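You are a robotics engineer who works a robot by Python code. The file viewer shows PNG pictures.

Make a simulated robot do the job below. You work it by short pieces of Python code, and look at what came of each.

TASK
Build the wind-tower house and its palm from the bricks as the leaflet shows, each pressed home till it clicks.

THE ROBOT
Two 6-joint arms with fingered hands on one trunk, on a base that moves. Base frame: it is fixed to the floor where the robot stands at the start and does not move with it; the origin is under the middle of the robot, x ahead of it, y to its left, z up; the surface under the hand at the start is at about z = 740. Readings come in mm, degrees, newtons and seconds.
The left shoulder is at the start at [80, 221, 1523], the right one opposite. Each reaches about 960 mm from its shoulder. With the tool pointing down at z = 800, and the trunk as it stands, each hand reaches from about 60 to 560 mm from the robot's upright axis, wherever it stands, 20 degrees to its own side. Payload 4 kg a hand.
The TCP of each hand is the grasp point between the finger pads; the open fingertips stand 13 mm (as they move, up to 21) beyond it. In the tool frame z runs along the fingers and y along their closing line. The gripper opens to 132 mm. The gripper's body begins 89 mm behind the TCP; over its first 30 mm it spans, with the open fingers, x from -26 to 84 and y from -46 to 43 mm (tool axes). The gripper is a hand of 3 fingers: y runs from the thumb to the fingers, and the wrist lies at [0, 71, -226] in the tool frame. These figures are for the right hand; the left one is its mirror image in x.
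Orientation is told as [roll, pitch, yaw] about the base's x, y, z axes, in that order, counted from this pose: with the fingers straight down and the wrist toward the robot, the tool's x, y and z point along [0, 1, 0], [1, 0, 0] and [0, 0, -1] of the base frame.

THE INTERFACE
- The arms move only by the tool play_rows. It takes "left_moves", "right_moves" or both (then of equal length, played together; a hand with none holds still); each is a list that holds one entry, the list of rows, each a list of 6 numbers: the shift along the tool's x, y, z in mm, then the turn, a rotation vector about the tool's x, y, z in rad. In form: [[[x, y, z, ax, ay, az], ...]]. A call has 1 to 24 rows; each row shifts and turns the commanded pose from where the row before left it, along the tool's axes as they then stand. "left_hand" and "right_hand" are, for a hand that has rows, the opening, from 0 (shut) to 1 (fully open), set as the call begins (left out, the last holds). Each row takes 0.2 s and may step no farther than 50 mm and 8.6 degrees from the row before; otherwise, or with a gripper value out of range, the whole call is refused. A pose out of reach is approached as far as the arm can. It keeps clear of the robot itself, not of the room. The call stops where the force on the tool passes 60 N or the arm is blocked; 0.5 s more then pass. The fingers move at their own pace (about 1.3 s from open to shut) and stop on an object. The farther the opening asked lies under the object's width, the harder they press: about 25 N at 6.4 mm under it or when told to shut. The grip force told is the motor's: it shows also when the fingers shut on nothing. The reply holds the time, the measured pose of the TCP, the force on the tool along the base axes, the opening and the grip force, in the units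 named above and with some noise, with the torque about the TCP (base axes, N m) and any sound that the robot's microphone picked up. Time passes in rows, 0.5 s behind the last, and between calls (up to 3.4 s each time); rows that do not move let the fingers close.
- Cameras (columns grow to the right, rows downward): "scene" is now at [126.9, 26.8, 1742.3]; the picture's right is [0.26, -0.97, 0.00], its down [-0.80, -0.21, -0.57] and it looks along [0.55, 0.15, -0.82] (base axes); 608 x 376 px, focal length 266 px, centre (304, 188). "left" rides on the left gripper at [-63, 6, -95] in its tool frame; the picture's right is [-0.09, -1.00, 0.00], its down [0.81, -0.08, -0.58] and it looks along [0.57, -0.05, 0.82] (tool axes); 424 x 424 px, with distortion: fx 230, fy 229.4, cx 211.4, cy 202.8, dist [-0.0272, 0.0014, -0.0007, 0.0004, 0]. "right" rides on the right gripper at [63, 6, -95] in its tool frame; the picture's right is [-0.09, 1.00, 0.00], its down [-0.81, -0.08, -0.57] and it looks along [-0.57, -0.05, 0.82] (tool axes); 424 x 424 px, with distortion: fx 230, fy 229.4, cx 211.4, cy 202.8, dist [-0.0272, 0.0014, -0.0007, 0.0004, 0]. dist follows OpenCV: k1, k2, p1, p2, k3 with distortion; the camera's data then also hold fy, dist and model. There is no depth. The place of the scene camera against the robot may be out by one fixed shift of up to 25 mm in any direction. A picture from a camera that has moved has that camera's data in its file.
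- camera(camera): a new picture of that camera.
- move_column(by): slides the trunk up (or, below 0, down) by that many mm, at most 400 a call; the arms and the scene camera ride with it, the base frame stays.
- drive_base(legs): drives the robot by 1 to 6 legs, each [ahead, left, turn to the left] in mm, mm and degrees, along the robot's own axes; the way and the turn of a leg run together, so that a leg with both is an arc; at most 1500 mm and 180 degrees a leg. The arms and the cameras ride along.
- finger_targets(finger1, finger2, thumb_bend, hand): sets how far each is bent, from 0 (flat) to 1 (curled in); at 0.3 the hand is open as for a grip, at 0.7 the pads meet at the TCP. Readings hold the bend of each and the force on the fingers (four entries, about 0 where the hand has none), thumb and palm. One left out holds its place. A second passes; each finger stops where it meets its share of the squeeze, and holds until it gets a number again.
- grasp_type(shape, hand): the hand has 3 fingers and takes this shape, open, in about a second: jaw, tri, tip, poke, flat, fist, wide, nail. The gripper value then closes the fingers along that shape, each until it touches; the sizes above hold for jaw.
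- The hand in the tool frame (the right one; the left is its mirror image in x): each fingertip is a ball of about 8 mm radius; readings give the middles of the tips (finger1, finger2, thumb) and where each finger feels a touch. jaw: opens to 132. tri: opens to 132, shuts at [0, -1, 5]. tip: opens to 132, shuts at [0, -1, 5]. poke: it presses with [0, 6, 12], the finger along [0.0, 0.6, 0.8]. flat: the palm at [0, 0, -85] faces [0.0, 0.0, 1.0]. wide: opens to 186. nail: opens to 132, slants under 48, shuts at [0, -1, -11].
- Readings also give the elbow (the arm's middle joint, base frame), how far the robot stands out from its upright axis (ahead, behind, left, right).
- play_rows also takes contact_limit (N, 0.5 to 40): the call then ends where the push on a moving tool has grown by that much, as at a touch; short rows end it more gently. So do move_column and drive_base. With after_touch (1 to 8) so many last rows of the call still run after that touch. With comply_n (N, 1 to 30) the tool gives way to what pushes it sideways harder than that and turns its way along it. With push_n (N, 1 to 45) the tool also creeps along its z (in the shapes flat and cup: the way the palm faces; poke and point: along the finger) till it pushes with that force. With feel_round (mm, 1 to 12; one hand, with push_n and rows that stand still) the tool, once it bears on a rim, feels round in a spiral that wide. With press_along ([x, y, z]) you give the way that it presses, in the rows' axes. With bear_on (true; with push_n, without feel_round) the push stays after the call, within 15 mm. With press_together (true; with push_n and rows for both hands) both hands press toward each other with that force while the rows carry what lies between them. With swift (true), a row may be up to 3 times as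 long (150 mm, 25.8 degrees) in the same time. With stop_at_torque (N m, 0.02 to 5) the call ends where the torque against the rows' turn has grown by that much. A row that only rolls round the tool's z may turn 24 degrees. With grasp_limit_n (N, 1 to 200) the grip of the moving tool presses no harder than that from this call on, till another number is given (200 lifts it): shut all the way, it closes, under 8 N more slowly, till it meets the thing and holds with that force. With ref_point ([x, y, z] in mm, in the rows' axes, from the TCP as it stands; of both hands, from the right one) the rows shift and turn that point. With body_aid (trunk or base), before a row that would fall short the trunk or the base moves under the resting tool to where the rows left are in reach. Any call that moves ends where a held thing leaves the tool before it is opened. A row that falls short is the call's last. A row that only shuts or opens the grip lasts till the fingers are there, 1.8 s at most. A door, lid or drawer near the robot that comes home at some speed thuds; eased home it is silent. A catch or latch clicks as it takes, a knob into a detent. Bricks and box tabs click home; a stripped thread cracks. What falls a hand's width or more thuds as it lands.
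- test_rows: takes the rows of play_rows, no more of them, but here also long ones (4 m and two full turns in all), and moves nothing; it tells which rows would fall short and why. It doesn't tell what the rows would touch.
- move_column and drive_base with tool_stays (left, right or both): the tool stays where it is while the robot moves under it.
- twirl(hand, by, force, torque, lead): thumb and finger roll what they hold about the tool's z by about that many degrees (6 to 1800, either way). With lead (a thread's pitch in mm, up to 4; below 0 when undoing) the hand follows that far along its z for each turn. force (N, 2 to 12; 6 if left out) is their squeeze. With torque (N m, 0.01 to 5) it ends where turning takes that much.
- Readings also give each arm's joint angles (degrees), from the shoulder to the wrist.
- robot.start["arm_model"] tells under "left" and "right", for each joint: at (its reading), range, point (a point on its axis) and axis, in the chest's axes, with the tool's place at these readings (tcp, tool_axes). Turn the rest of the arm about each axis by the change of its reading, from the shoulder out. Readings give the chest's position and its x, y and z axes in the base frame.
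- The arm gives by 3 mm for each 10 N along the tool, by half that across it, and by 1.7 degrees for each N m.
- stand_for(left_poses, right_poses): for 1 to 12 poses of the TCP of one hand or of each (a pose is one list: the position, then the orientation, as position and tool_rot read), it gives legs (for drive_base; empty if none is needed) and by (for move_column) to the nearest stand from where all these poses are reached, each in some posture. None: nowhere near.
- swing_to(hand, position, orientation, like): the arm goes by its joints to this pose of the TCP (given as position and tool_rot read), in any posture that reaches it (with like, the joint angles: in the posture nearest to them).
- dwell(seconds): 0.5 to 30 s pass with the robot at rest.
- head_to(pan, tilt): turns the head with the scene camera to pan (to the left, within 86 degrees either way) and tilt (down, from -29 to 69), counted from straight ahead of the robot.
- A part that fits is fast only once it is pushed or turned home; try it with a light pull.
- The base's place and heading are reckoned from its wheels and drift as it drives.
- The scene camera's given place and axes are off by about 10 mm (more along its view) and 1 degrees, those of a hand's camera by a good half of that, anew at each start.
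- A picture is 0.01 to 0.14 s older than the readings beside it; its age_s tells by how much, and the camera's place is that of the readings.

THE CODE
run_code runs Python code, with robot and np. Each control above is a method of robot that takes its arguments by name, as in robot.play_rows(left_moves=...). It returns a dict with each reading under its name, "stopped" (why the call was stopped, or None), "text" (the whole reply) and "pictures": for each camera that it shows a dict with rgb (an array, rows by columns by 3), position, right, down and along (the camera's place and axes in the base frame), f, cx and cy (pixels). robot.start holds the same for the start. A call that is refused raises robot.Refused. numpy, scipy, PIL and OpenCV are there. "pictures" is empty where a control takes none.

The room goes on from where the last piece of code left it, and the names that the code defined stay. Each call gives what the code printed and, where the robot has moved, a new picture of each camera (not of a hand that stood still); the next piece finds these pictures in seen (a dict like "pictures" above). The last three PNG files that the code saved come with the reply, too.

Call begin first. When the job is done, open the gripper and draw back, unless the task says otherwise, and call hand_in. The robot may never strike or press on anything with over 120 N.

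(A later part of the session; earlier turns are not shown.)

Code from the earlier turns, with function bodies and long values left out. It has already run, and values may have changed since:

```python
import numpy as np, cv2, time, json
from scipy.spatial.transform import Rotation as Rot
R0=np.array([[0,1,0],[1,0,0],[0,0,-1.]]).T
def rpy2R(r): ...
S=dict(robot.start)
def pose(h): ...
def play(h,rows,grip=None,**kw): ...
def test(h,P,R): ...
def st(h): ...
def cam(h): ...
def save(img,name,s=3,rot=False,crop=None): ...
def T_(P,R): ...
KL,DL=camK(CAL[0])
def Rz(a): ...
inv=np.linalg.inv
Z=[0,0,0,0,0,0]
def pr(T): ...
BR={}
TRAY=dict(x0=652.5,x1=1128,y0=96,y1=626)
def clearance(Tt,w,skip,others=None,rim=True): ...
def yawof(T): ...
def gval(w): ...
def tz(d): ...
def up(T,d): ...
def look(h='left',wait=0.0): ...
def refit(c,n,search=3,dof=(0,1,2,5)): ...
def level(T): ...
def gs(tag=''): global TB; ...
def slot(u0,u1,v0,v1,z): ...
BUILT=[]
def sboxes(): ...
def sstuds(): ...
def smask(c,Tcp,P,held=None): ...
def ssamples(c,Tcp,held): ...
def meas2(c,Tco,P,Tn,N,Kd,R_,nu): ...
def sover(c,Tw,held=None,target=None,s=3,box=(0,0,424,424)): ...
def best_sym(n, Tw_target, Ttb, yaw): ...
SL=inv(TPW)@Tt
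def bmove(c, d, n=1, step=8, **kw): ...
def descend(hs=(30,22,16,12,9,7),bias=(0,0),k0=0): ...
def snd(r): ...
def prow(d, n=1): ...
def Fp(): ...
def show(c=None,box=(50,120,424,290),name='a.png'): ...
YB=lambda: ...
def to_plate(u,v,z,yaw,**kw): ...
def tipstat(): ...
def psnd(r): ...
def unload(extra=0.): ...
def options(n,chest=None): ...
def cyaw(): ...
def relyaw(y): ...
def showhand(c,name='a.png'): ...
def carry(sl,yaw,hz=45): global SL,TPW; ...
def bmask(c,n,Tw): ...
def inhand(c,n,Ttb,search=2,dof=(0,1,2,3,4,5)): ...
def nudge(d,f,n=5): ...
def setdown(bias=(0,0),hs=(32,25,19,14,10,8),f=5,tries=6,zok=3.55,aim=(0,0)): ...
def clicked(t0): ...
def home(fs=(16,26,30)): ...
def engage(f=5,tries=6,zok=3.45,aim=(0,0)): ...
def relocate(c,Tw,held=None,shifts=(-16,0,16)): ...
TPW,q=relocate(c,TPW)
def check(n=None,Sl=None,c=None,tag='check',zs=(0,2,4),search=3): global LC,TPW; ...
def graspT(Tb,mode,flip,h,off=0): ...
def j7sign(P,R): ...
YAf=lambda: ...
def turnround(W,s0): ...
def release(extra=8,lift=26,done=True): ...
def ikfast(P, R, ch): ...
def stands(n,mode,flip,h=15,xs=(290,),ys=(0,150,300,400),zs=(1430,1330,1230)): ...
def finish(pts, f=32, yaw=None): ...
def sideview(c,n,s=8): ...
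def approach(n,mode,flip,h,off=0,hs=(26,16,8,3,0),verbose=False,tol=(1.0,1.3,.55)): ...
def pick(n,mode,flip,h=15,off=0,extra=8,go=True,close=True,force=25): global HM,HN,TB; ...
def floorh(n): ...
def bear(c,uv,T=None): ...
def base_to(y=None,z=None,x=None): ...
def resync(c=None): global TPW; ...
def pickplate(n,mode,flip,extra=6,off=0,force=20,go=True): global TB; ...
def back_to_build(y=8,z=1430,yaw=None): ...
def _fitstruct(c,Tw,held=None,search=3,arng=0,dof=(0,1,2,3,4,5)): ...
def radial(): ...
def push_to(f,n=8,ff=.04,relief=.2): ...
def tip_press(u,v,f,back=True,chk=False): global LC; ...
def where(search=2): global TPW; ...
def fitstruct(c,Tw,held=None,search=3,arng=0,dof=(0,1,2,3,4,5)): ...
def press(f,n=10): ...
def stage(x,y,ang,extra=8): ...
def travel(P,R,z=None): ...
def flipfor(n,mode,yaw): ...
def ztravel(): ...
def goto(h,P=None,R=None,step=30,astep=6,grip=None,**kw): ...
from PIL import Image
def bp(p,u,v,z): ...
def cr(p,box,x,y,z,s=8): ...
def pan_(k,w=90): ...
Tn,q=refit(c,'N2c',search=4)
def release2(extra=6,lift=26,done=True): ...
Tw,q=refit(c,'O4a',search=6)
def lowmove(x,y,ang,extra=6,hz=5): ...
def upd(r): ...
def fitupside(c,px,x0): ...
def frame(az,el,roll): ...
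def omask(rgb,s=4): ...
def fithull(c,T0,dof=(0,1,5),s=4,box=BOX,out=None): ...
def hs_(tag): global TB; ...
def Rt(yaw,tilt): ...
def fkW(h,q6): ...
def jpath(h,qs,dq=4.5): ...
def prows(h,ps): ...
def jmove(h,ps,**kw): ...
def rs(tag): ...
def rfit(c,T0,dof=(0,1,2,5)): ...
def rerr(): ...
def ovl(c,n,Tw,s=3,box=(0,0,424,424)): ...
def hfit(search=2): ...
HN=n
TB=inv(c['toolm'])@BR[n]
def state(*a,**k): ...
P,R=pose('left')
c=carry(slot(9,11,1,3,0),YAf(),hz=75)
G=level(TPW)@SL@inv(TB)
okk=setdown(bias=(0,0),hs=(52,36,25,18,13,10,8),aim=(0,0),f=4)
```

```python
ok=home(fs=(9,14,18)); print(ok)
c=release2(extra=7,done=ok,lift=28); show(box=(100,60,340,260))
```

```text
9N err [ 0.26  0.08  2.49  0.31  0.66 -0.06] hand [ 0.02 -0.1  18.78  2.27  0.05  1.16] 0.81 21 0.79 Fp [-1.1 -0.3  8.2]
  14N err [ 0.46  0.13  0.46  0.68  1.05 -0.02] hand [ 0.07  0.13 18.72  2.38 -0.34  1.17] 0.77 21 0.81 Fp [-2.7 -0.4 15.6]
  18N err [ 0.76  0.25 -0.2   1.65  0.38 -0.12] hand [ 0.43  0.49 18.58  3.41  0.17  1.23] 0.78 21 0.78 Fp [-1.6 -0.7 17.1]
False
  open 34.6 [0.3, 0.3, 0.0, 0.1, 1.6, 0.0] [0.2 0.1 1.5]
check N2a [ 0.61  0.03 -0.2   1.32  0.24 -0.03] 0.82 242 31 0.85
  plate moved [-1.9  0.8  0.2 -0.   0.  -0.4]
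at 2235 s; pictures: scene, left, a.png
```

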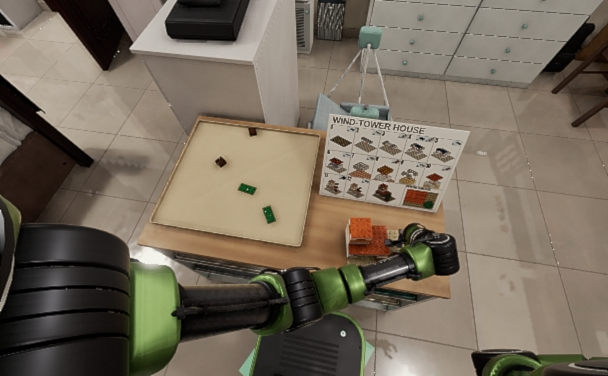

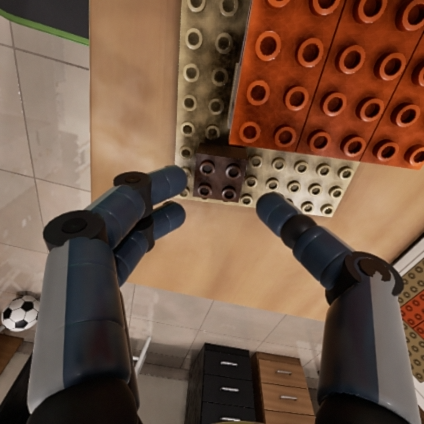

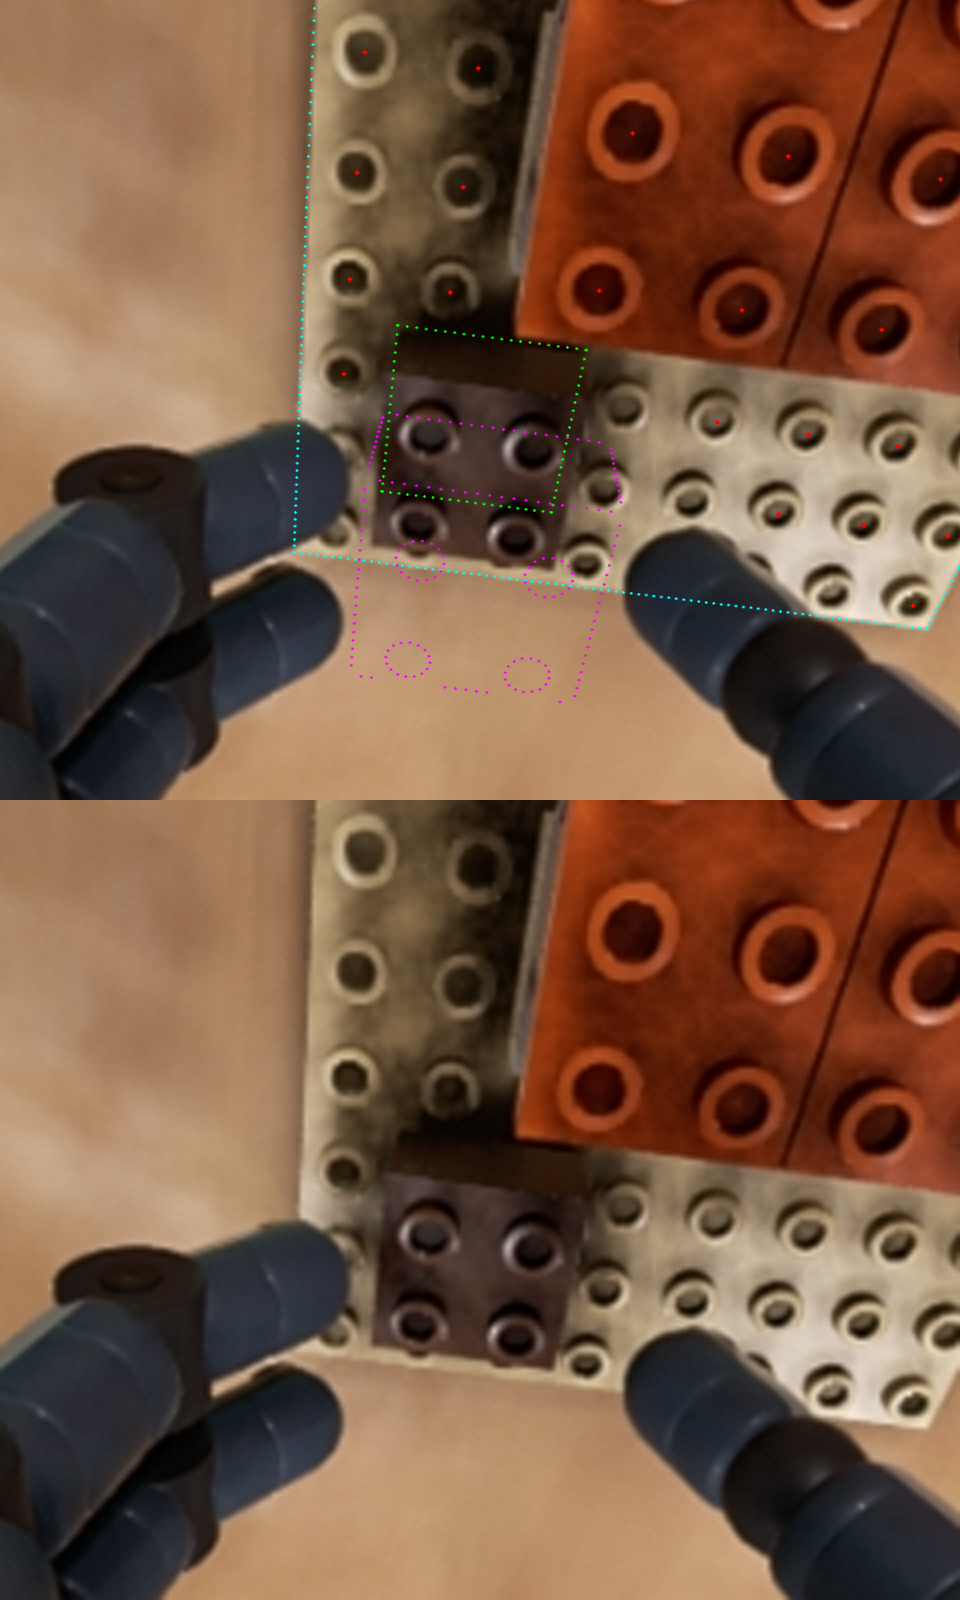

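```python
ok=finish([(160,38),(160,34)],f=18); print(ok)
play('left',[Z]*6,grip=gval(44)); e,c=check(zs=(0,1))
if ok: BUILT.append((HN,SL.copy()))
```

```text
press 160 38 [[-0.8, -1.5, 8.8], [-3.8, -3.9, 17.3], [-1.8, -1.6, 17.8]] [0.1, 0.1] 0.0 tcp [159.9  37.4  35.1]
  >> 2256.3 heard: click
press 160 34 [[-1.6, 0.1, 8.7]] [0.0, 0.0] 0.1 tcp [160.7  34.3  34.5]
True
check N2a [ 0.69 -0.1  -0.9  -0.29 -0.34 -0.23] 0.81 231 34 0.82
at 2261 s; pictures: scene, left
```

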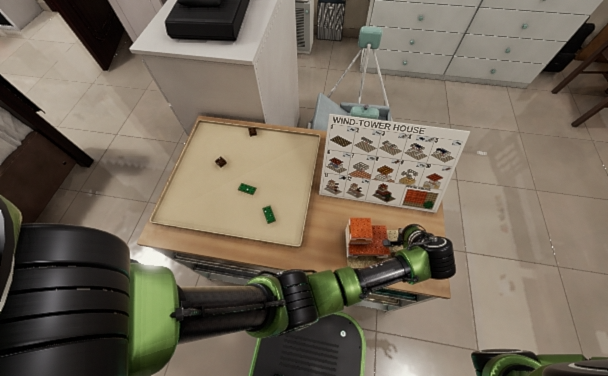

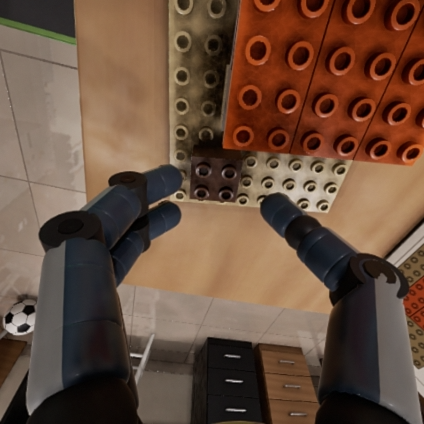

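```python
def rise(z=917):
    P,R=pose('left'); t=test('left',[P[0],P[1],z],R)
    if 'every row' not in t: raise RuntimeError(t)
    goto('left',[P[0],P[1],z],R,step=20)
    if S['left_position'][2]<z-8: raise RuntimeError('did not rise')
rise()
t=test('left',[770,190,917],rpy2R([0,0,-125])); print(t[:200])
goto('left',[770,190,917],[0,0,-125]); goto('left',[860,380,860],[0,0,-123]); base_to(z=1375)
ROLL=3.0
c=pick('N2b','e',1,h=15.5,extra=6)
```

```text
every row is in reach
left fingertips at the last pose, as now bent (base frame): [[742.0, 171.0, 910.0], [761.0, 158.0, 910.0], [786.0, 214.0, 911.0]]
base [287.9, 10.4, -0.9] [291.7, 9.1, 1376.2] hand [859.2, 381.6, 863.0] [13.0, 13.0, 0.0, 95.0, -28.0, -79.0, -136.0] elbow [490.9, 254.7, 1021.1]
N2b [934.5  465.19 764.29] -123 [(84.4, 'G4a'), (122.2, 'rim')]
  at grasp [-0.38 -1.48 -0.24  0.03  0.08  0.15] 0.74
  at grasp [ 0.04  0.    0.62 -0.13 -0.13 -0.21] 0.76
  at grasp [-0.3   0.12  1.59 -0.12 -0.07 -0.35] 0.76
  at grasp [-1.03  0.4   0.38 -0.11 -0.11  0.1 ] 0.75
  at grasp [ 0.55 -0.21  0.91 -0.11 -0.09  0.15] 0.73
  at grasp [-0.9   0.58 -0.28 -0.16  0.09 -0.22] 0.71
  shut [-0.91  0.68 18.37  5.43  0.42 -0.26] 0.73 w 28.2 gf 25.1 ff [12.3, 13.0, 0.0, 0.0, 25.2, 0.0] [ 22.6   4.6  23.1   4.8 -19.8   3.5] touch [[-12.9, 18.3, 5.2], [11.0, 17.1, 5.3], [-0.2, -14.4, 2.9]] F [0.0, -0.8, 0.0]
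  lifted [-0.75  0.73 18.54  5.31  0.52 -0.17] 0.76 w 28.2 gf 24.7 ff [12.2, 13.0, 0.0, 0.1, 25.1, 0.0] [ 22.6   4.6  23.1   4.8 -19.8   3.5] touch [[-12.2, 17.8, 5.2], [11.6, 18.0, 4.7], [-0.3, -14.4, 3.6]] F [0.5, -0.2, -0.4]
at 2294 s; pictures: scene, right, left
```

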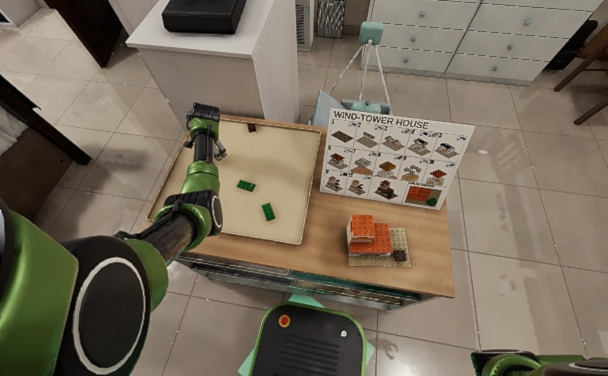

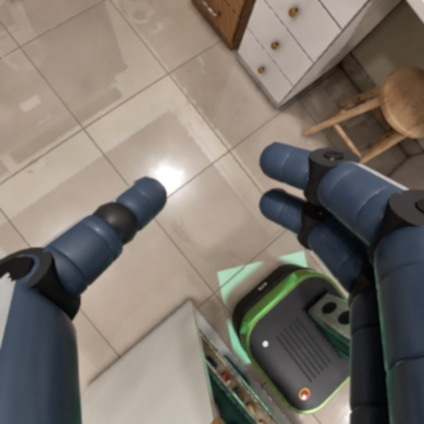

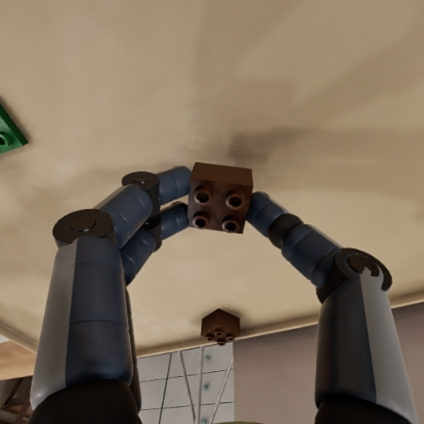

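```python
P,R=pose('left'); goto('left',[P[0]-10,P[1],835],R,step=20); goto('left',[830,360,860],[0,0,-125]); base_to(z=1415)
c=carry(slot(9,11,1,3,19.2),YAf(),hz=55)
Image.fromarray(sover(c,TPW,(HN,TB),(HN,SL),box=(100,50,424,300))).save('a.png')
okk=setdown(bias=(0,0),hs=(38,26,18,13,10,8),aim=(0.3,0),f=4); print(okk); show(box=(120,100,340,260),name='b.png')
```

```text
base [287.9, 10.4, -0.9] [290.6, 8.5, 1411.5] hand [827.7, 359.8, 862.2] [11.0, 7.0, 0.0, 97.0, -28.0, -76.0, -135.0] elbow [451.9, 242.2, 1041.5]
left P [671.3, -223.4, 835.6] rot [-0.6, -5.1, -171.6] F [1.0, 0.0, -0.6] w 26.5 gf 25.1 q [-61, 22, 0, 72, -33, -83, -109] stop None
  over [-0.18 -0.52 19.43  1.66  0.59 -0.35] 0.81 w 26.5 gf 25.1 ff [11.3, 11.6, 0.0, 0.0, 23.1, 0.0] [ 20.7   4.1  20.6   5.1 -21.9   3.9] touch [[-12.3, 15.3, 3.8], [10.5, 15.6, 3.2], [0.0, -15.6, 4.4]] F [1.0, 0.0, -0.6]
  plate [614.85 -68.6  746.26   0.01   0.11 -81.25] {'studs': 48, 'mad': 0.2, 'inl': 0.9} moved [ 0.5  0.1  0.4  0.  -0.  -0. ]
  None err [ 1.18 -0.42 51.37 -3.45 -0.11  0.01] hand [-0.17 -0.52 19.45  1.63  0.6  -0.35] 0.83 48 0.91 Fp [-0.2  0.5 -0.4]
  38 err [-1.3  -0.88 39.32 -0.34 -0.05 -0.19] hand [-0.13 -0.41 19.4   1.7   0.63 -0.17] 0.8 43 0.87 Fp [-0.2  0.1 -0.4]
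  26 err [-1.93 -0.63 27.61  0.05  0.19  0.29] hand [-0.3  -0.38 19.25  1.64  0.43 -0.15] 0.83 41 0.86 Fp [-0.1 -0.2 -0.1]
  18 err [ 0.41 -1.2  19.68  0.01  0.18  0.32] hand [-0.35 -0.35 19.18  1.6   0.4  -0.18] 0.84 35 0.84 Fp [-0.2  0.2 -0.2]
  13 err [-0.13 -0.82 13.74 -0.24 -0.21 -0.19] hand [-0.28 -0.31 19.25  1.49  0.46 -0.14] 0.82 33 0.81 Fp [ 0.4 -0.3 -0.4]
  10 err [-0.26 -0.23 10.76 -0.26 -0.1  -0.17] hand [-0.34 -0.29 19.2   1.47  0.37 -0.16] 0.85 32 0.82 Fp [ 0.  -0.2 -0.3]
  end 8 err [-0.16 -0.61  7.73 -0.27 -0.26 -0.21] hand [-0.26 -0.29 19.25  1.45  0.52 -0.14] 0.82 31 0.79 Fp [-0.3  0.   0.2]
  low err [-0.64  0.08  6.96  0.5   0.54  0.19] hand [-0.35 -0.04 19.09  1.78  0.32 -0.01] 0.81 29 0.79 Fp [-0.1  0.3 -0.1]
  touch err [ 0.58 -0.06  2.84  0.72  0.02  0.11] hand [-0.36  0.1  18.61  1.96  0.72  0.02] 0.81 30 0.8 Fp [0.3 0.2 4.7]
True
at 2319 s; pictures: scene, right, left, a.png, b.png
```

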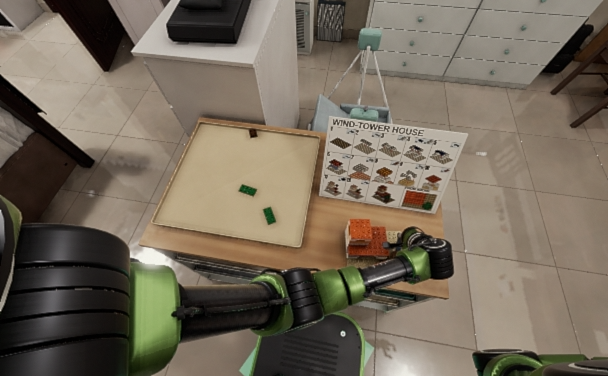

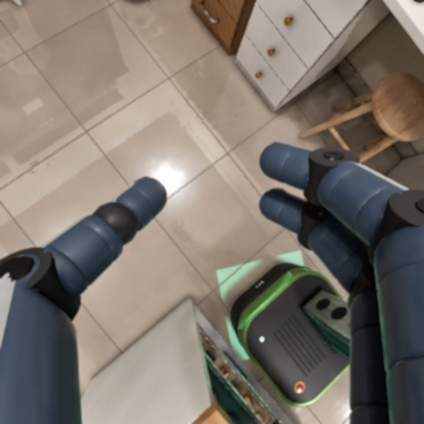

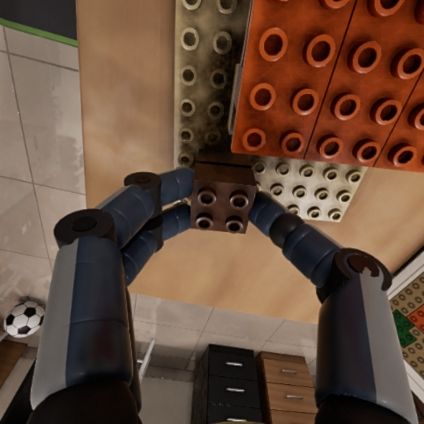

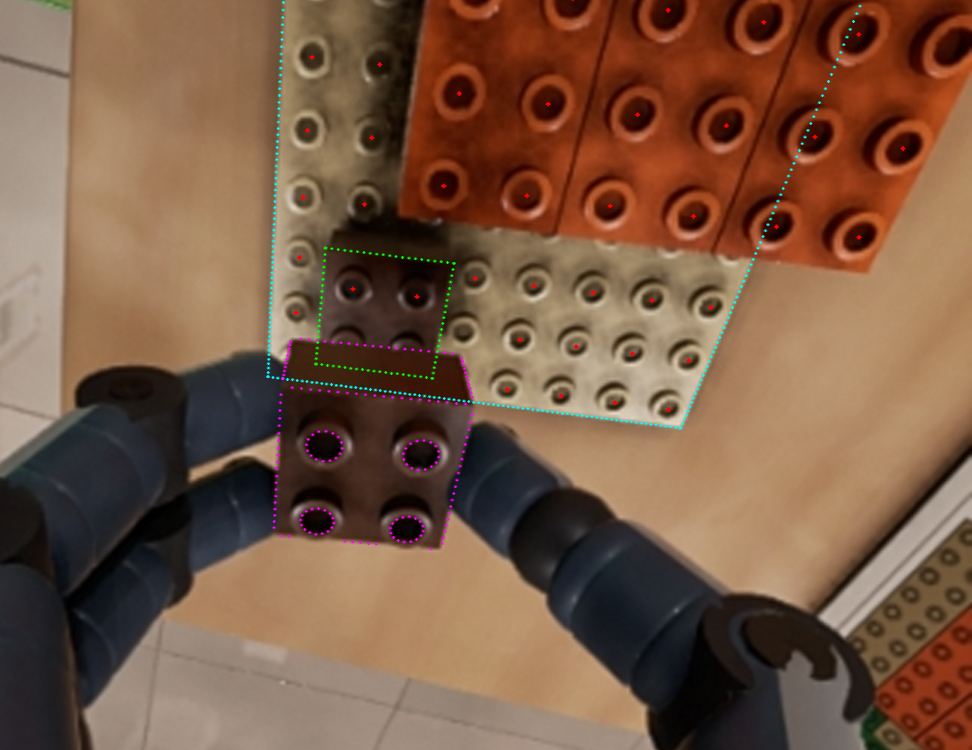

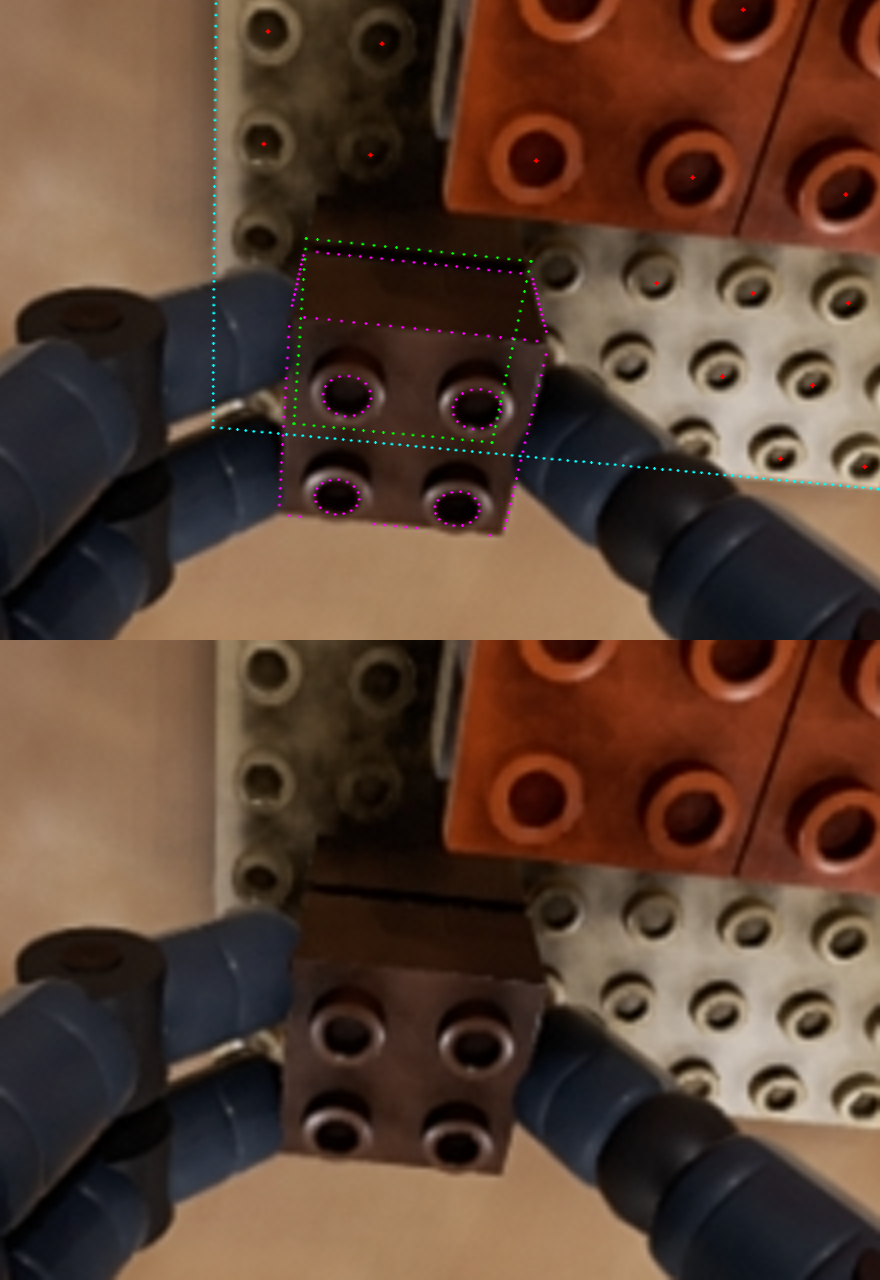

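```python
ok=home(fs=(9,14,18)); print(ok)
c=release2(extra=7,done=ok,lift=28)
```

```text
9N err [ 0.69 -0.08  2.05  0.9   1.44  0.04] hand [-0.64  0.33 18.32  2.08 -0.68  0.06] 0.81 30 0.78 Fp [-0.9 -0.5 10.1]
  14N err [ 1.04  0.14 -0.61  0.54 -0.06  0.08] hand [-0.16  0.29 18.37  1.8   0.67 -0.03] 0.78 28 0.8 Fp [-3.3 -1.  14.7]
  >> 2326.7 heard: click
  18N err [ 0.89 -0.02 -0.75 -0.15 -0.56  0.03] hand [-0.21  0.37 17.78  1.11  1.05  0.03] 0.79 28 0.79 Fp [-2.9  1.6 18.8]
True
  open 32.9 [0.2, 0.0, 0.0, 0.0, 0.5, 0.1] [0.2 0.5 0.9]
check N2b [ 0.64 -0.08 -0.71  0.2  -0.78  0.08] 0.83 242 37 0.85
  plate moved [-2.6 -1.   0.7  0.   0.   0. ]
at 2334 s; pictures: scene, left
```

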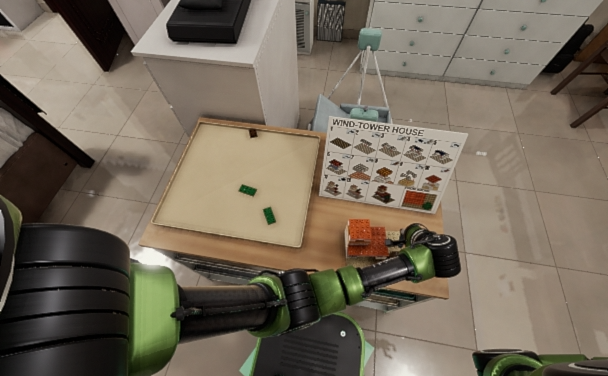

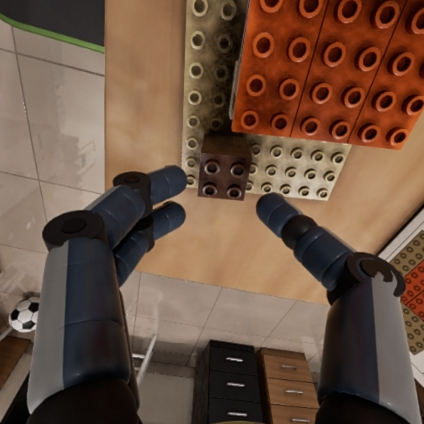

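```python
GPIT=0
def graspT(Tb,mode,flip,h,off=0):
    yaw=(90 if mode=='w' else 0)+180*flip
    R=Rz(yaw)@R0
    return Tb@T_(np.array([0,0,h])+R[:,0]*off,R)@T_([0,0,0],Rot.from_euler('YX',[-GPIT,-ROLL],degrees=True).as_matrix())@tz(-4.4)
rise(); goto('left',[770,190,917],[0,0,-125])
ROLL=3.0
for GPIT in (12,16):
    G=graspT(BR['N2c'],'w',0,14.8); print(GPIT,pr(G),round(yawof(G)),clearance(G,36,'N2c'),[(G@[x,y,z,1])[:3].round().tolist() for x,y,z in ((-84,-46,-89),(-84,43,-89),(-84,-46,-119),(0,71,-226))])
    for y in (150,220):
        for z in (1260,1220,1190):
            print('  ',y,z,ikfast(G[:3,3],G[:3,:3],[290,y,z]),ikfast(G[:3,3]+[0,0,50],G[:3,:3],[290,y,z]))
GPIT=0
```

```text
12 [1105.34  382.46  763.3   177.     12.   -155.2 ] 115 [(2.9, 'rim'), (208.2, 'G4a')] [[1185.0, 363.0, 865.0], [1147.0, 444.0, 870.0], [1180.0, 359.0, 895.0], [1037.0, 416.0, 988.0]]
   150 1260 None (30, [4, 56, 32, 33, -67, 99])
   150 1220 (27, [4, 57, 29, 34, -65, 98]) (39, [4, 55, 41, 32, -74, 104])
   150 1190 (35, [4, 55, 37, 32, -71, 102]) (37, [4, 55, 45, 31, -78, 106])
   220 1260 None (31, [-2, 56, 33, 31, -64, 105])
   220 1220 (28, [-2, 56, 30, 32, -62, 104]) (40, [-2, 55, 42, 29, -71, 109])
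   220 1190 (36, [-2, 55, 38, 30, -68, 108]) (40, [-2, 55, 46, 29, -75, 112])
16 [1105.07  382.34  763.23  177.     16.   -155.2 ] 116 [(2.9, 'rim'), (204.6, 'G4a')] [[1178.0, 360.0, 870.0], [1140.0, 440.0, 874.0], [1171.0, 355.0, 898.0], [1023.0, 409.0, 984.0]]
   150 1260 (25, [3, 54, 27, 35, -58, 93]) (40, [3, 51, 42, 31, -67, 100])
   150 1220 (37, [3, 51, 39, 32, -66, 99]) (42, [3, 51, 48, 30, -73, 104])
   150 1190 (43, [3, 51, 45, 31, -70, 102]) (38, [4, 52, 52, 30, -77, 106])
   220 1260 (25, [-3, 54, 27, 32, -54, 99]) (40, [-3, 51, 42, 29, -64, 106])
   220 1220 (38, [-3, 51, 40, 29, -63, 105]) (45, [-3, 51, 49, 27, -70, 109])
   220 1190 (44, [-3, 51, 46, 28, -67, 108]) (41, [-3, 51, 52, 27, -74, 112])
at 2340 s; pictures: scene, left
```

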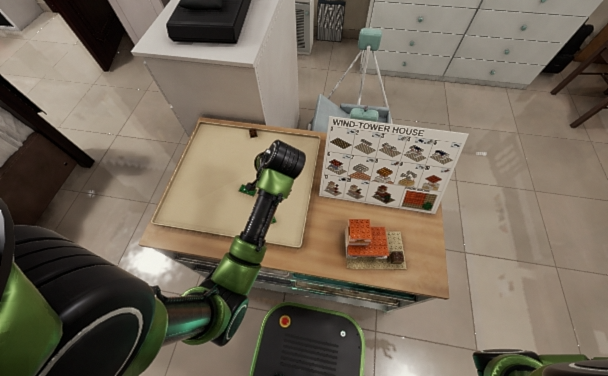

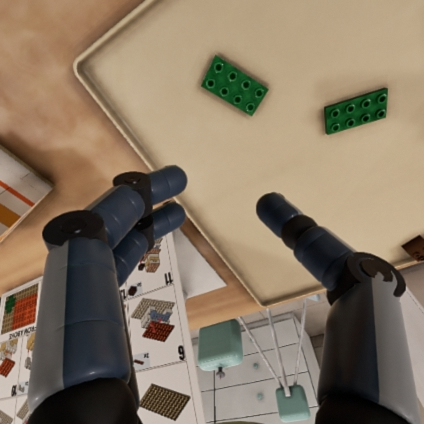

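```python
W=[S['chest position'][0]+550,S['chest position'][1]+222,880]
goto('left',W,[0,0,-120]); turnround(W,-1)
goto('left',[900,240,850],[0,0,118]); base_to(y=140); print(S['left_position'])
goto('left',[960,370,830],[0,0,116]); base_to(z=1215)
GPIT=14; ROLL=3.0
G=graspT(BR['N2c'],'w',0,14.8); play('left',[Z]*2,grip=gval(37))
Pp=G[:3,3]+[-70,0,45]; print(test('left',Pp,G[:3,:3])[:30]); goto('left',Pp,G[:3,:3],step=15,contact_limit=5)
c=look(wait=.5); Tn,q=refit(c,'N2c',search=7); print(pr(Tn),q); ovl(c,'N2c',Tn).save('a.png'); print(S['left_elbow'],S['right_position'],S['right_elbow'])
```

```text
Traceback (most recent call last):
  File "code202", line 2, in <module>
    goto('left',W,[0,0,-120]); turnround(W,-1)
                               ~~~~~~~~~^^^^^^
  File "code80", line 6, in turnround
    if 'every row' not in t: raise RuntimeError(t)
                             ^^^^^^^^^^^^^^^^^^^^^
RuntimeError: left hand would fall short: row 2, 3, 4, 5 (row 2: joint 5 at its end (1 is at the shoulder); short by 1.0 mm and 8.0 degrees; the last pose is in reach with the trunk moved by 50.0 mm; with body_aid the robot looks for a place from which the rows are in reach)
left fingertips at the last pose, as now bent (base frame): [[865.0, 219.0, 888.0], [865.0, 243.0, 888.0], [817.0, 231.0, 862.0]]
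at 2345 s; pictures: scene, left
```

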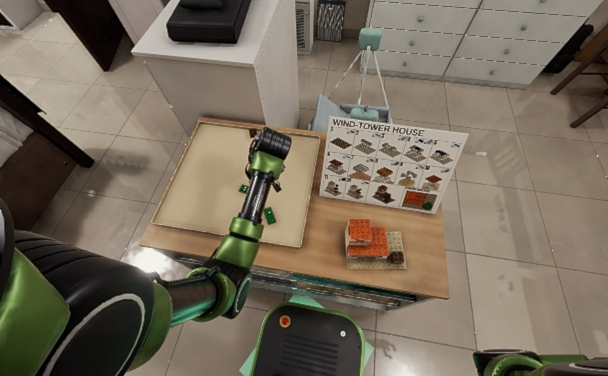

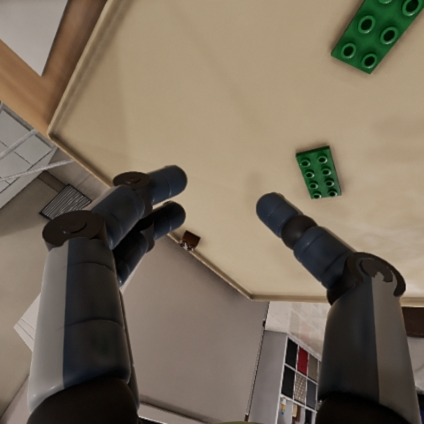

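```python
st('left'); base_to(z=1455)
for yaw,tilt in ((0,30),(-45,24),(-90,10),(-120,0)):
    R=Rot.from_euler('y',-tilt,degrees=True).as_matrix()@rpy2R([0,0,-yaw]); t=test('left',W,R)
    if 'every row' not in t: raise RuntimeError(t)
    goto('left',W,R)
goto('left',[900,240,850],[0,0,118]); base_to(y=140); print(S['left_position'])
goto('left',[930,370,840],[0,0,116]); base_to(z=1330); goto('left',[980,370,825],[0,0,116]); base_to(z=1215)
GPIT=14; ROLL=3.0
G=graspT(BR['N2c'],'w',0,14.8); play('left',[Z]*2,grip=gval(37))
Pp=G[:3,3]+[-70,0,45]; print(test('left',Pp,G[:3,:3])[:30]); goto('left',Pp,G[:3,:3],step=15,contact_limit=5)
c=look(wait=.5); Tn,q=refit(c,'N2c',search=7); print(pr(Tn),q); ovl(c,'N2c',Tn).save('a.png'); print(S['left_elbow'],S['right_position'],S['right_elbow'])
```

```text
left P [842.4, 228.3, 879.6] rot [17.4, -17.0, -47.9] F [0.1, 0.1, 0.4] w 39.4 gf 0.1 q [-6, 7, 0, 100, -28, -114, -43] stop None
base [287.9, 10.4, -0.9] [290.9, 8.7, 1455.1] hand [842.6, 228.2, 879.2] [-6.0, 6.0, 0.0, 93.0, -27.0, -107.0, -39.0] elbow [451.3, 219.6, 1086.0]
base [289.8, 141.9, 0.1] [290.6, 142.0, 1454.5] hand [894.9, 381.9, 853.0] [10.0, 18.0, 0.0, 73.0, 38.0, -78.0, 105.0] elbow [520.6, 388.7, 1108.9]
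[894.9, 381.9, 853.0]
base [289.8, 141.8, 0.1] [290.8, 140.3, 1328.9] hand [929.4, 369.2, 840.2] [8.0, 25.0, 0.0, 81.0, 38.0, -91.0, 114.0] elbow [559.2, 388.4, 1005.6]
base [289.8, 141.8, 0.1] [289.9, 140.7, 1218.1] hand [978.9, 370.4, 825.2] [7.0, 37.0, 0.0, 78.0, 38.0, -98.0, 120.0] elbow [620.9, 395.6, 939.6]
every row is in reach
left fin
[1106.16  381.15  744.8     0.      0.     24.57] {'n': 229, 'N': 230, 'mad': 0.18, 'inl': 0.9, 'nu': [-0.22, 0.04, -0.07]}
[627.1, 386.3, 947.0] [405.9, -586.1, 908.5] [392.5, -201.9, 866.0]
at 2369 s; pictures: scene, right, left, a.png
```

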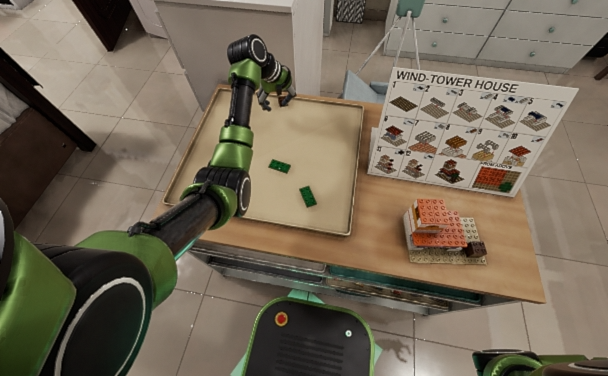

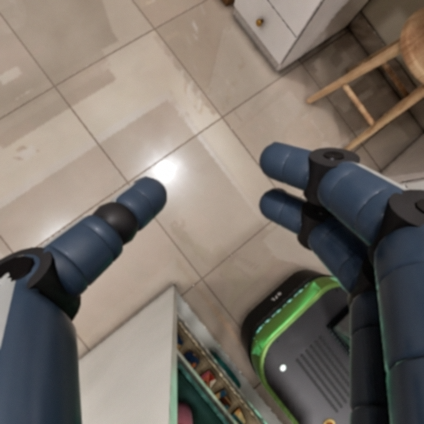

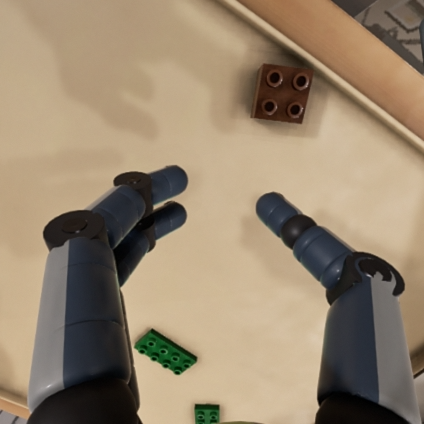

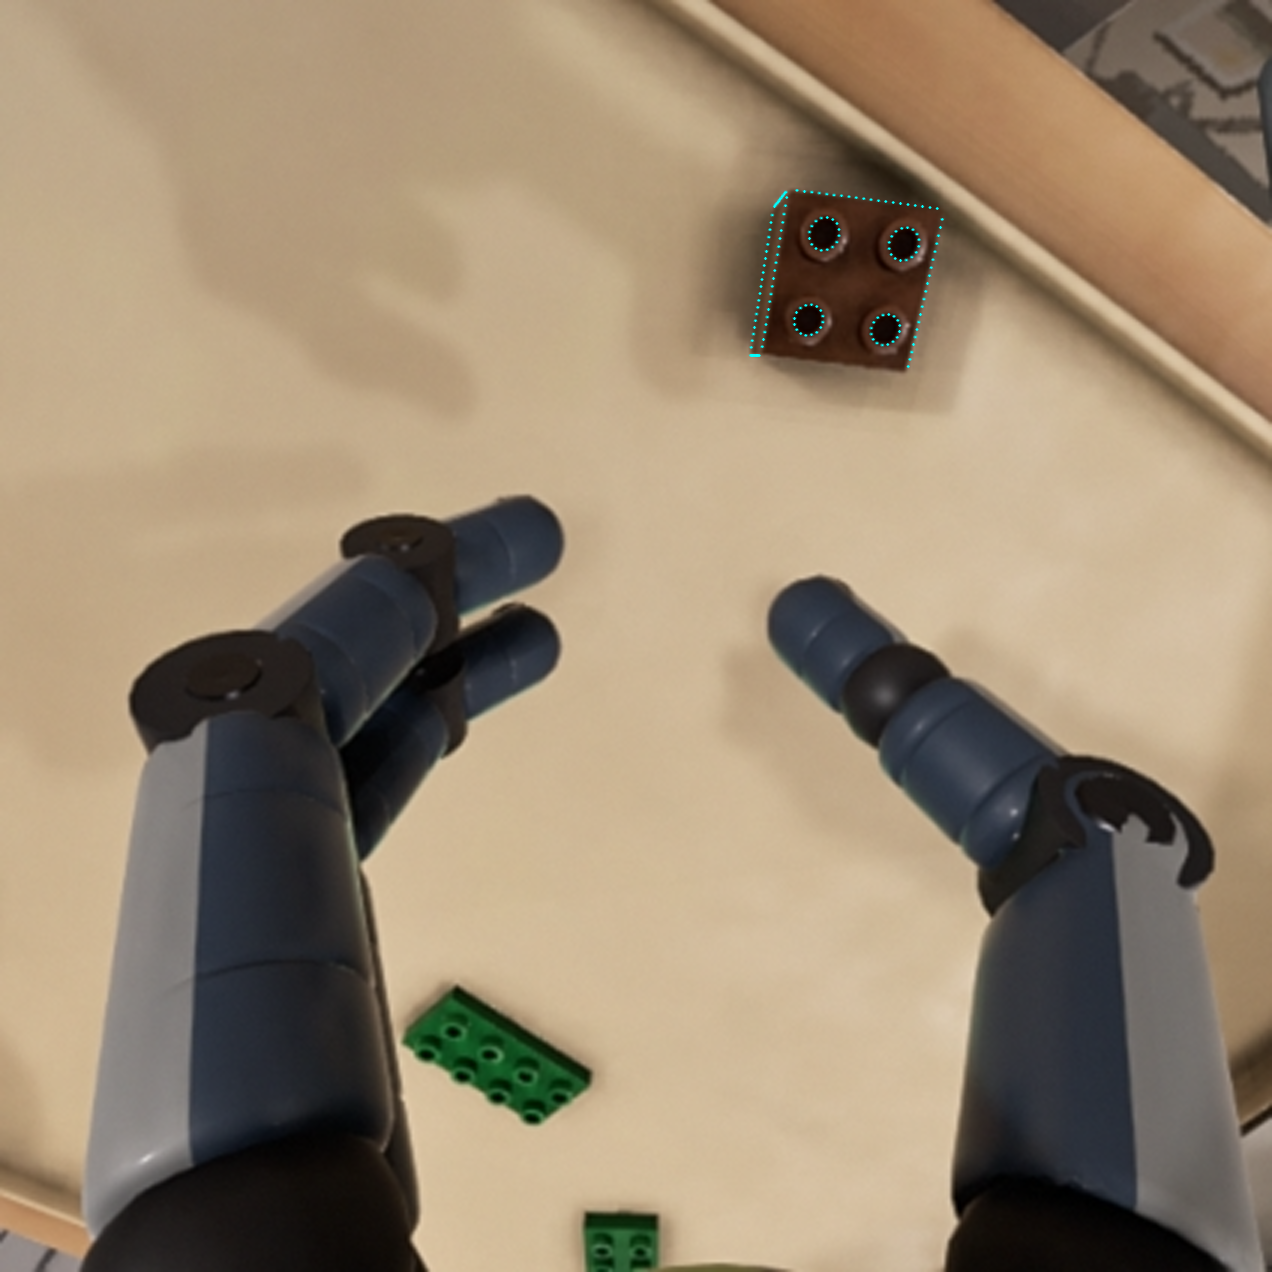

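```python
BR['N2c']=Tn
def bpl(c,px,z,s=3):
    uv=(np.array(px,float).reshape(-1,1,2)+.5)/s-.5; n_=cv2.undistortPoints(uv,KL,DL).reshape(-1,2); d=np.c_[n_,np.ones(len(n_))]@c['Twc'][:3,:3].T; o=c['Twc'][:3,3]
    return o+d*((z-o[2])/d[:,2])[:,None]
print(bpl(c,[(700,12),(1000,243),(1260,440)],758).round(1),TRAY); print(bpl(c,[(995,0),(1270,228)],740).round(),bpl(c,[(1062,52),(1128,2)],0).round())
G=graspT(Tn,'w',0,14.8); r=goto('left',up(G,38)[:3,3],G[:3,:3],step=8,contact_limit=3); print(r['stopped']); c=look(wait=.5)
sc_=cam('scene'); save(sc_['rgb'],'a.png',6,crop=(200,20,360,140))
```

```text
[[1131.9  434.1  758. ]
 [1130.3  357.8  758. ]
 [1130.4  279.5  758. ]] {'x0': np.float64(653.3082079570501), 'x1': np.float64(1128.8082079570497), 'y0': np.float64(98.99760259019955), 'y1': np.float64(628.9976025901996)}
[[1172.  384.  740.]
 [1172.  301.  740.]] [[1569.  194.    0.]
 [1641.  165.    0.]]
None
at 2373 s; pictures: scene, left, a.png
```

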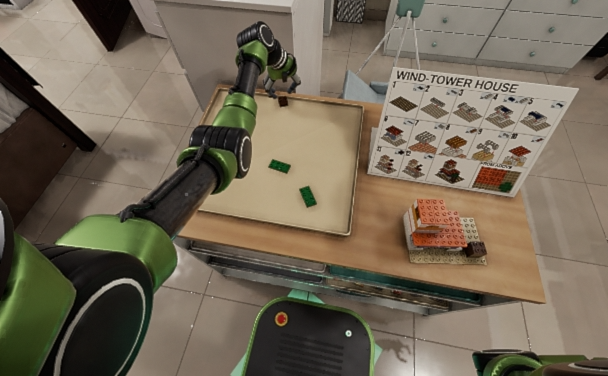

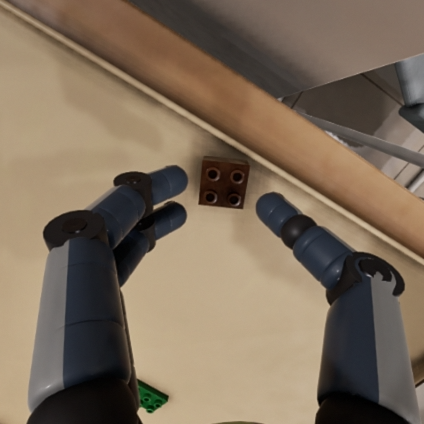

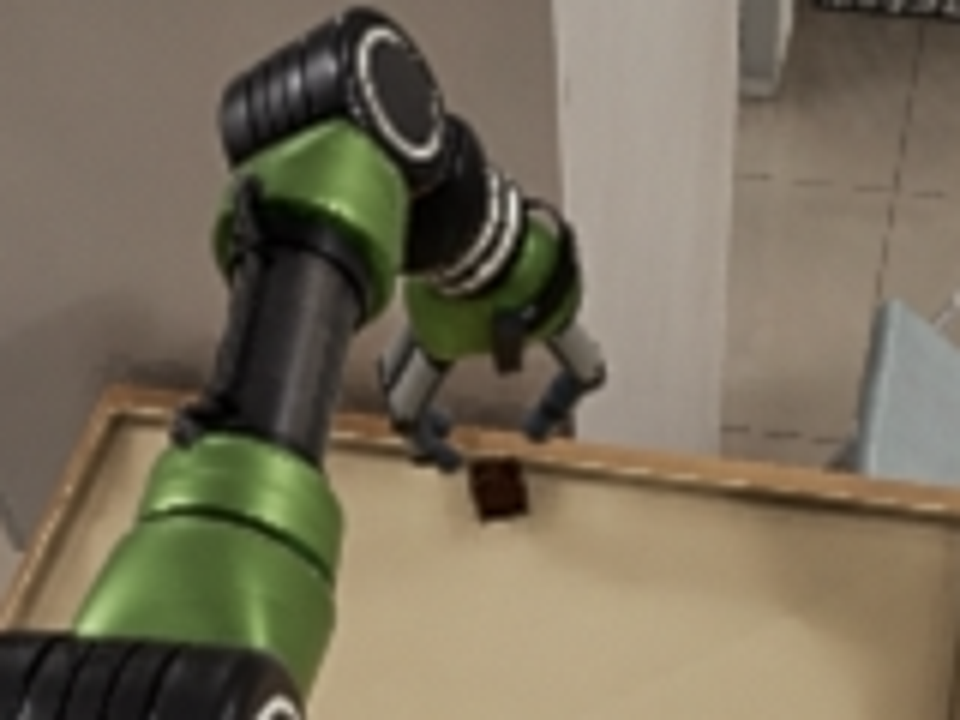

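```python
GPIT=14; ROLL=3.0
try:
    c=pick('N2c','w',0,h=15,off=1.2,extra=4,go=False); showhand(c)
finally: GPIT=0
```

```text
N2c [1104.2   380.    764.07] 115 [(4.0, 'rim'), (205.2, 'G4a')]
  at grasp [ 0.25  0.01 -1.3   0.08  0.02 -0.06] 0.86
  at grasp [ 0.47  0.15 -0.39  0.05 -0.06 -0.08] 0.86
  shut [ 2.98  0.25 17.7   4.73 14.18  1.09] 0.88 w 28.6 gf 25.0 ff [12.0, 11.7, 0.0, 0.0, 23.9, 0.1] [ 22.    4.3  22.9   3.9 -20.1   3. ] touch [[-11.5, 16.9, 3.9], [11.5, 16.2, 5.4], [-0.7, -14.7, 3.7]] F [0.2, 0.2, 0.1]
  lifted [ 3.07  0.2  17.83  4.82 14.18  1.07] 0.93 w 28.6 gf 24.7 ff [12.0, 11.9, 0.0, 0.1, 23.8, 0.0] [ 22.    4.3  22.9   3.9 -20.1   3. ] touch [[-12.1, 17.3, 3.9], [12.7, 16.7, 4.9], [0.5, -15.0, 3.2]] F [-0.2, 0.3, -0.1]
at 2387 s; pictures: scene, left, a.png
```

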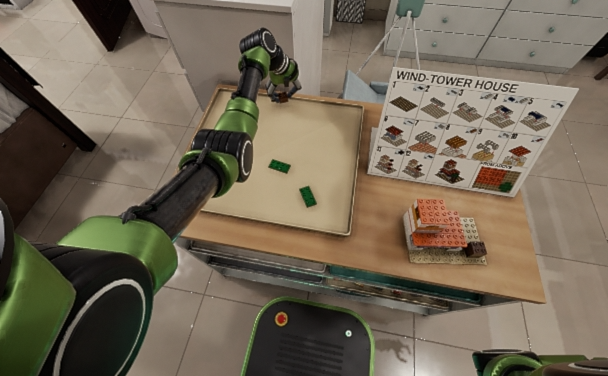

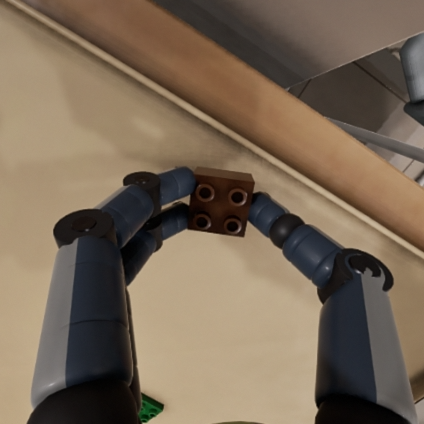

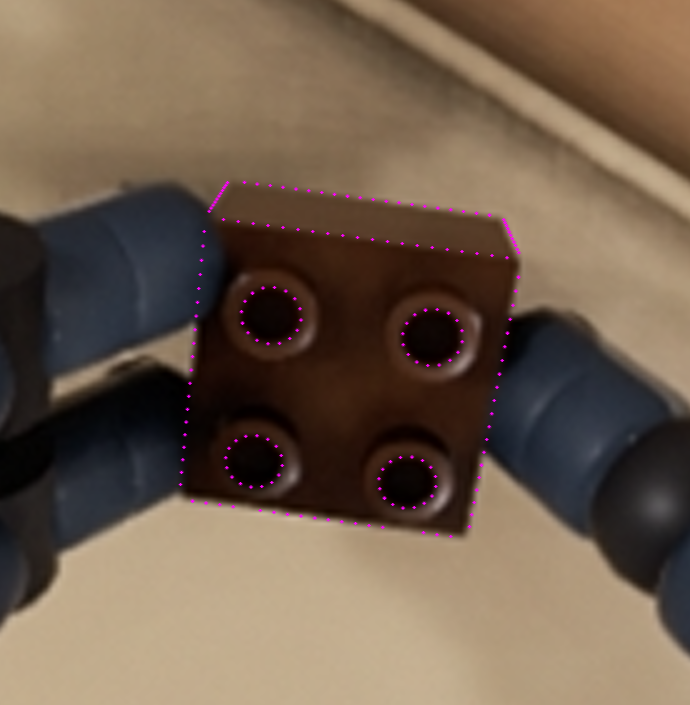

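```python
P,R=pose('left'); goto('left',[980,400,815],R,step=20); base_to(z=1330)
P,R=pose('left'); goto('left',[900,440,830],R,step=20); base_to(z=1420); c=gs()
stage(830,500,52)
print(S['left_joint angles'])
```

```text
base [289.8, 141.8, 0.1] [289.7, 141.3, 1328.5] hand [983.1, 400.0, 813.8] [7.0, 26.0, 0.0, 75.0, 32.0, -78.0, 102.0] elbow [564.1, 389.5, 1008.4]
base [289.8, 141.8, 0.1] [289.8, 140.6, 1417.1] hand [899.4, 440.5, 830.0] [14.0, 13.0, 0.0, 82.0, 35.0, -76.0, 94.0] elbow [488.9, 392.0, 1062.1]
 [ 3.07 -0.56 17.99  1.65 14.6   0.53] 0.87 w 28.2 gf 25.3 ff [11.5, 11.3, 0.0, 0.0, 22.8, 0.0] [ 20.9   4.2  20.5   3.4 -21.8   3.9] touch [[-12.5, 15.2, 4.1], [11.9, 15.3, 4.6], [0.5, -16.1, 4.5]] F [0.6, 0.3, 0.0]
stage N2c 143 [(91.8, 'rim'), (101.5, 'G4a')] (112, 'G4a')
  down [0.0, 0.01, -0.02]
  lies [832.85 501.36 744.88   0.     0.    52.09] 0.92
[19.4, 2.8, 0.0, 88.1, 28.4, -60.6, 110.2]
at 2406 s; pictures: scene, right, left
```

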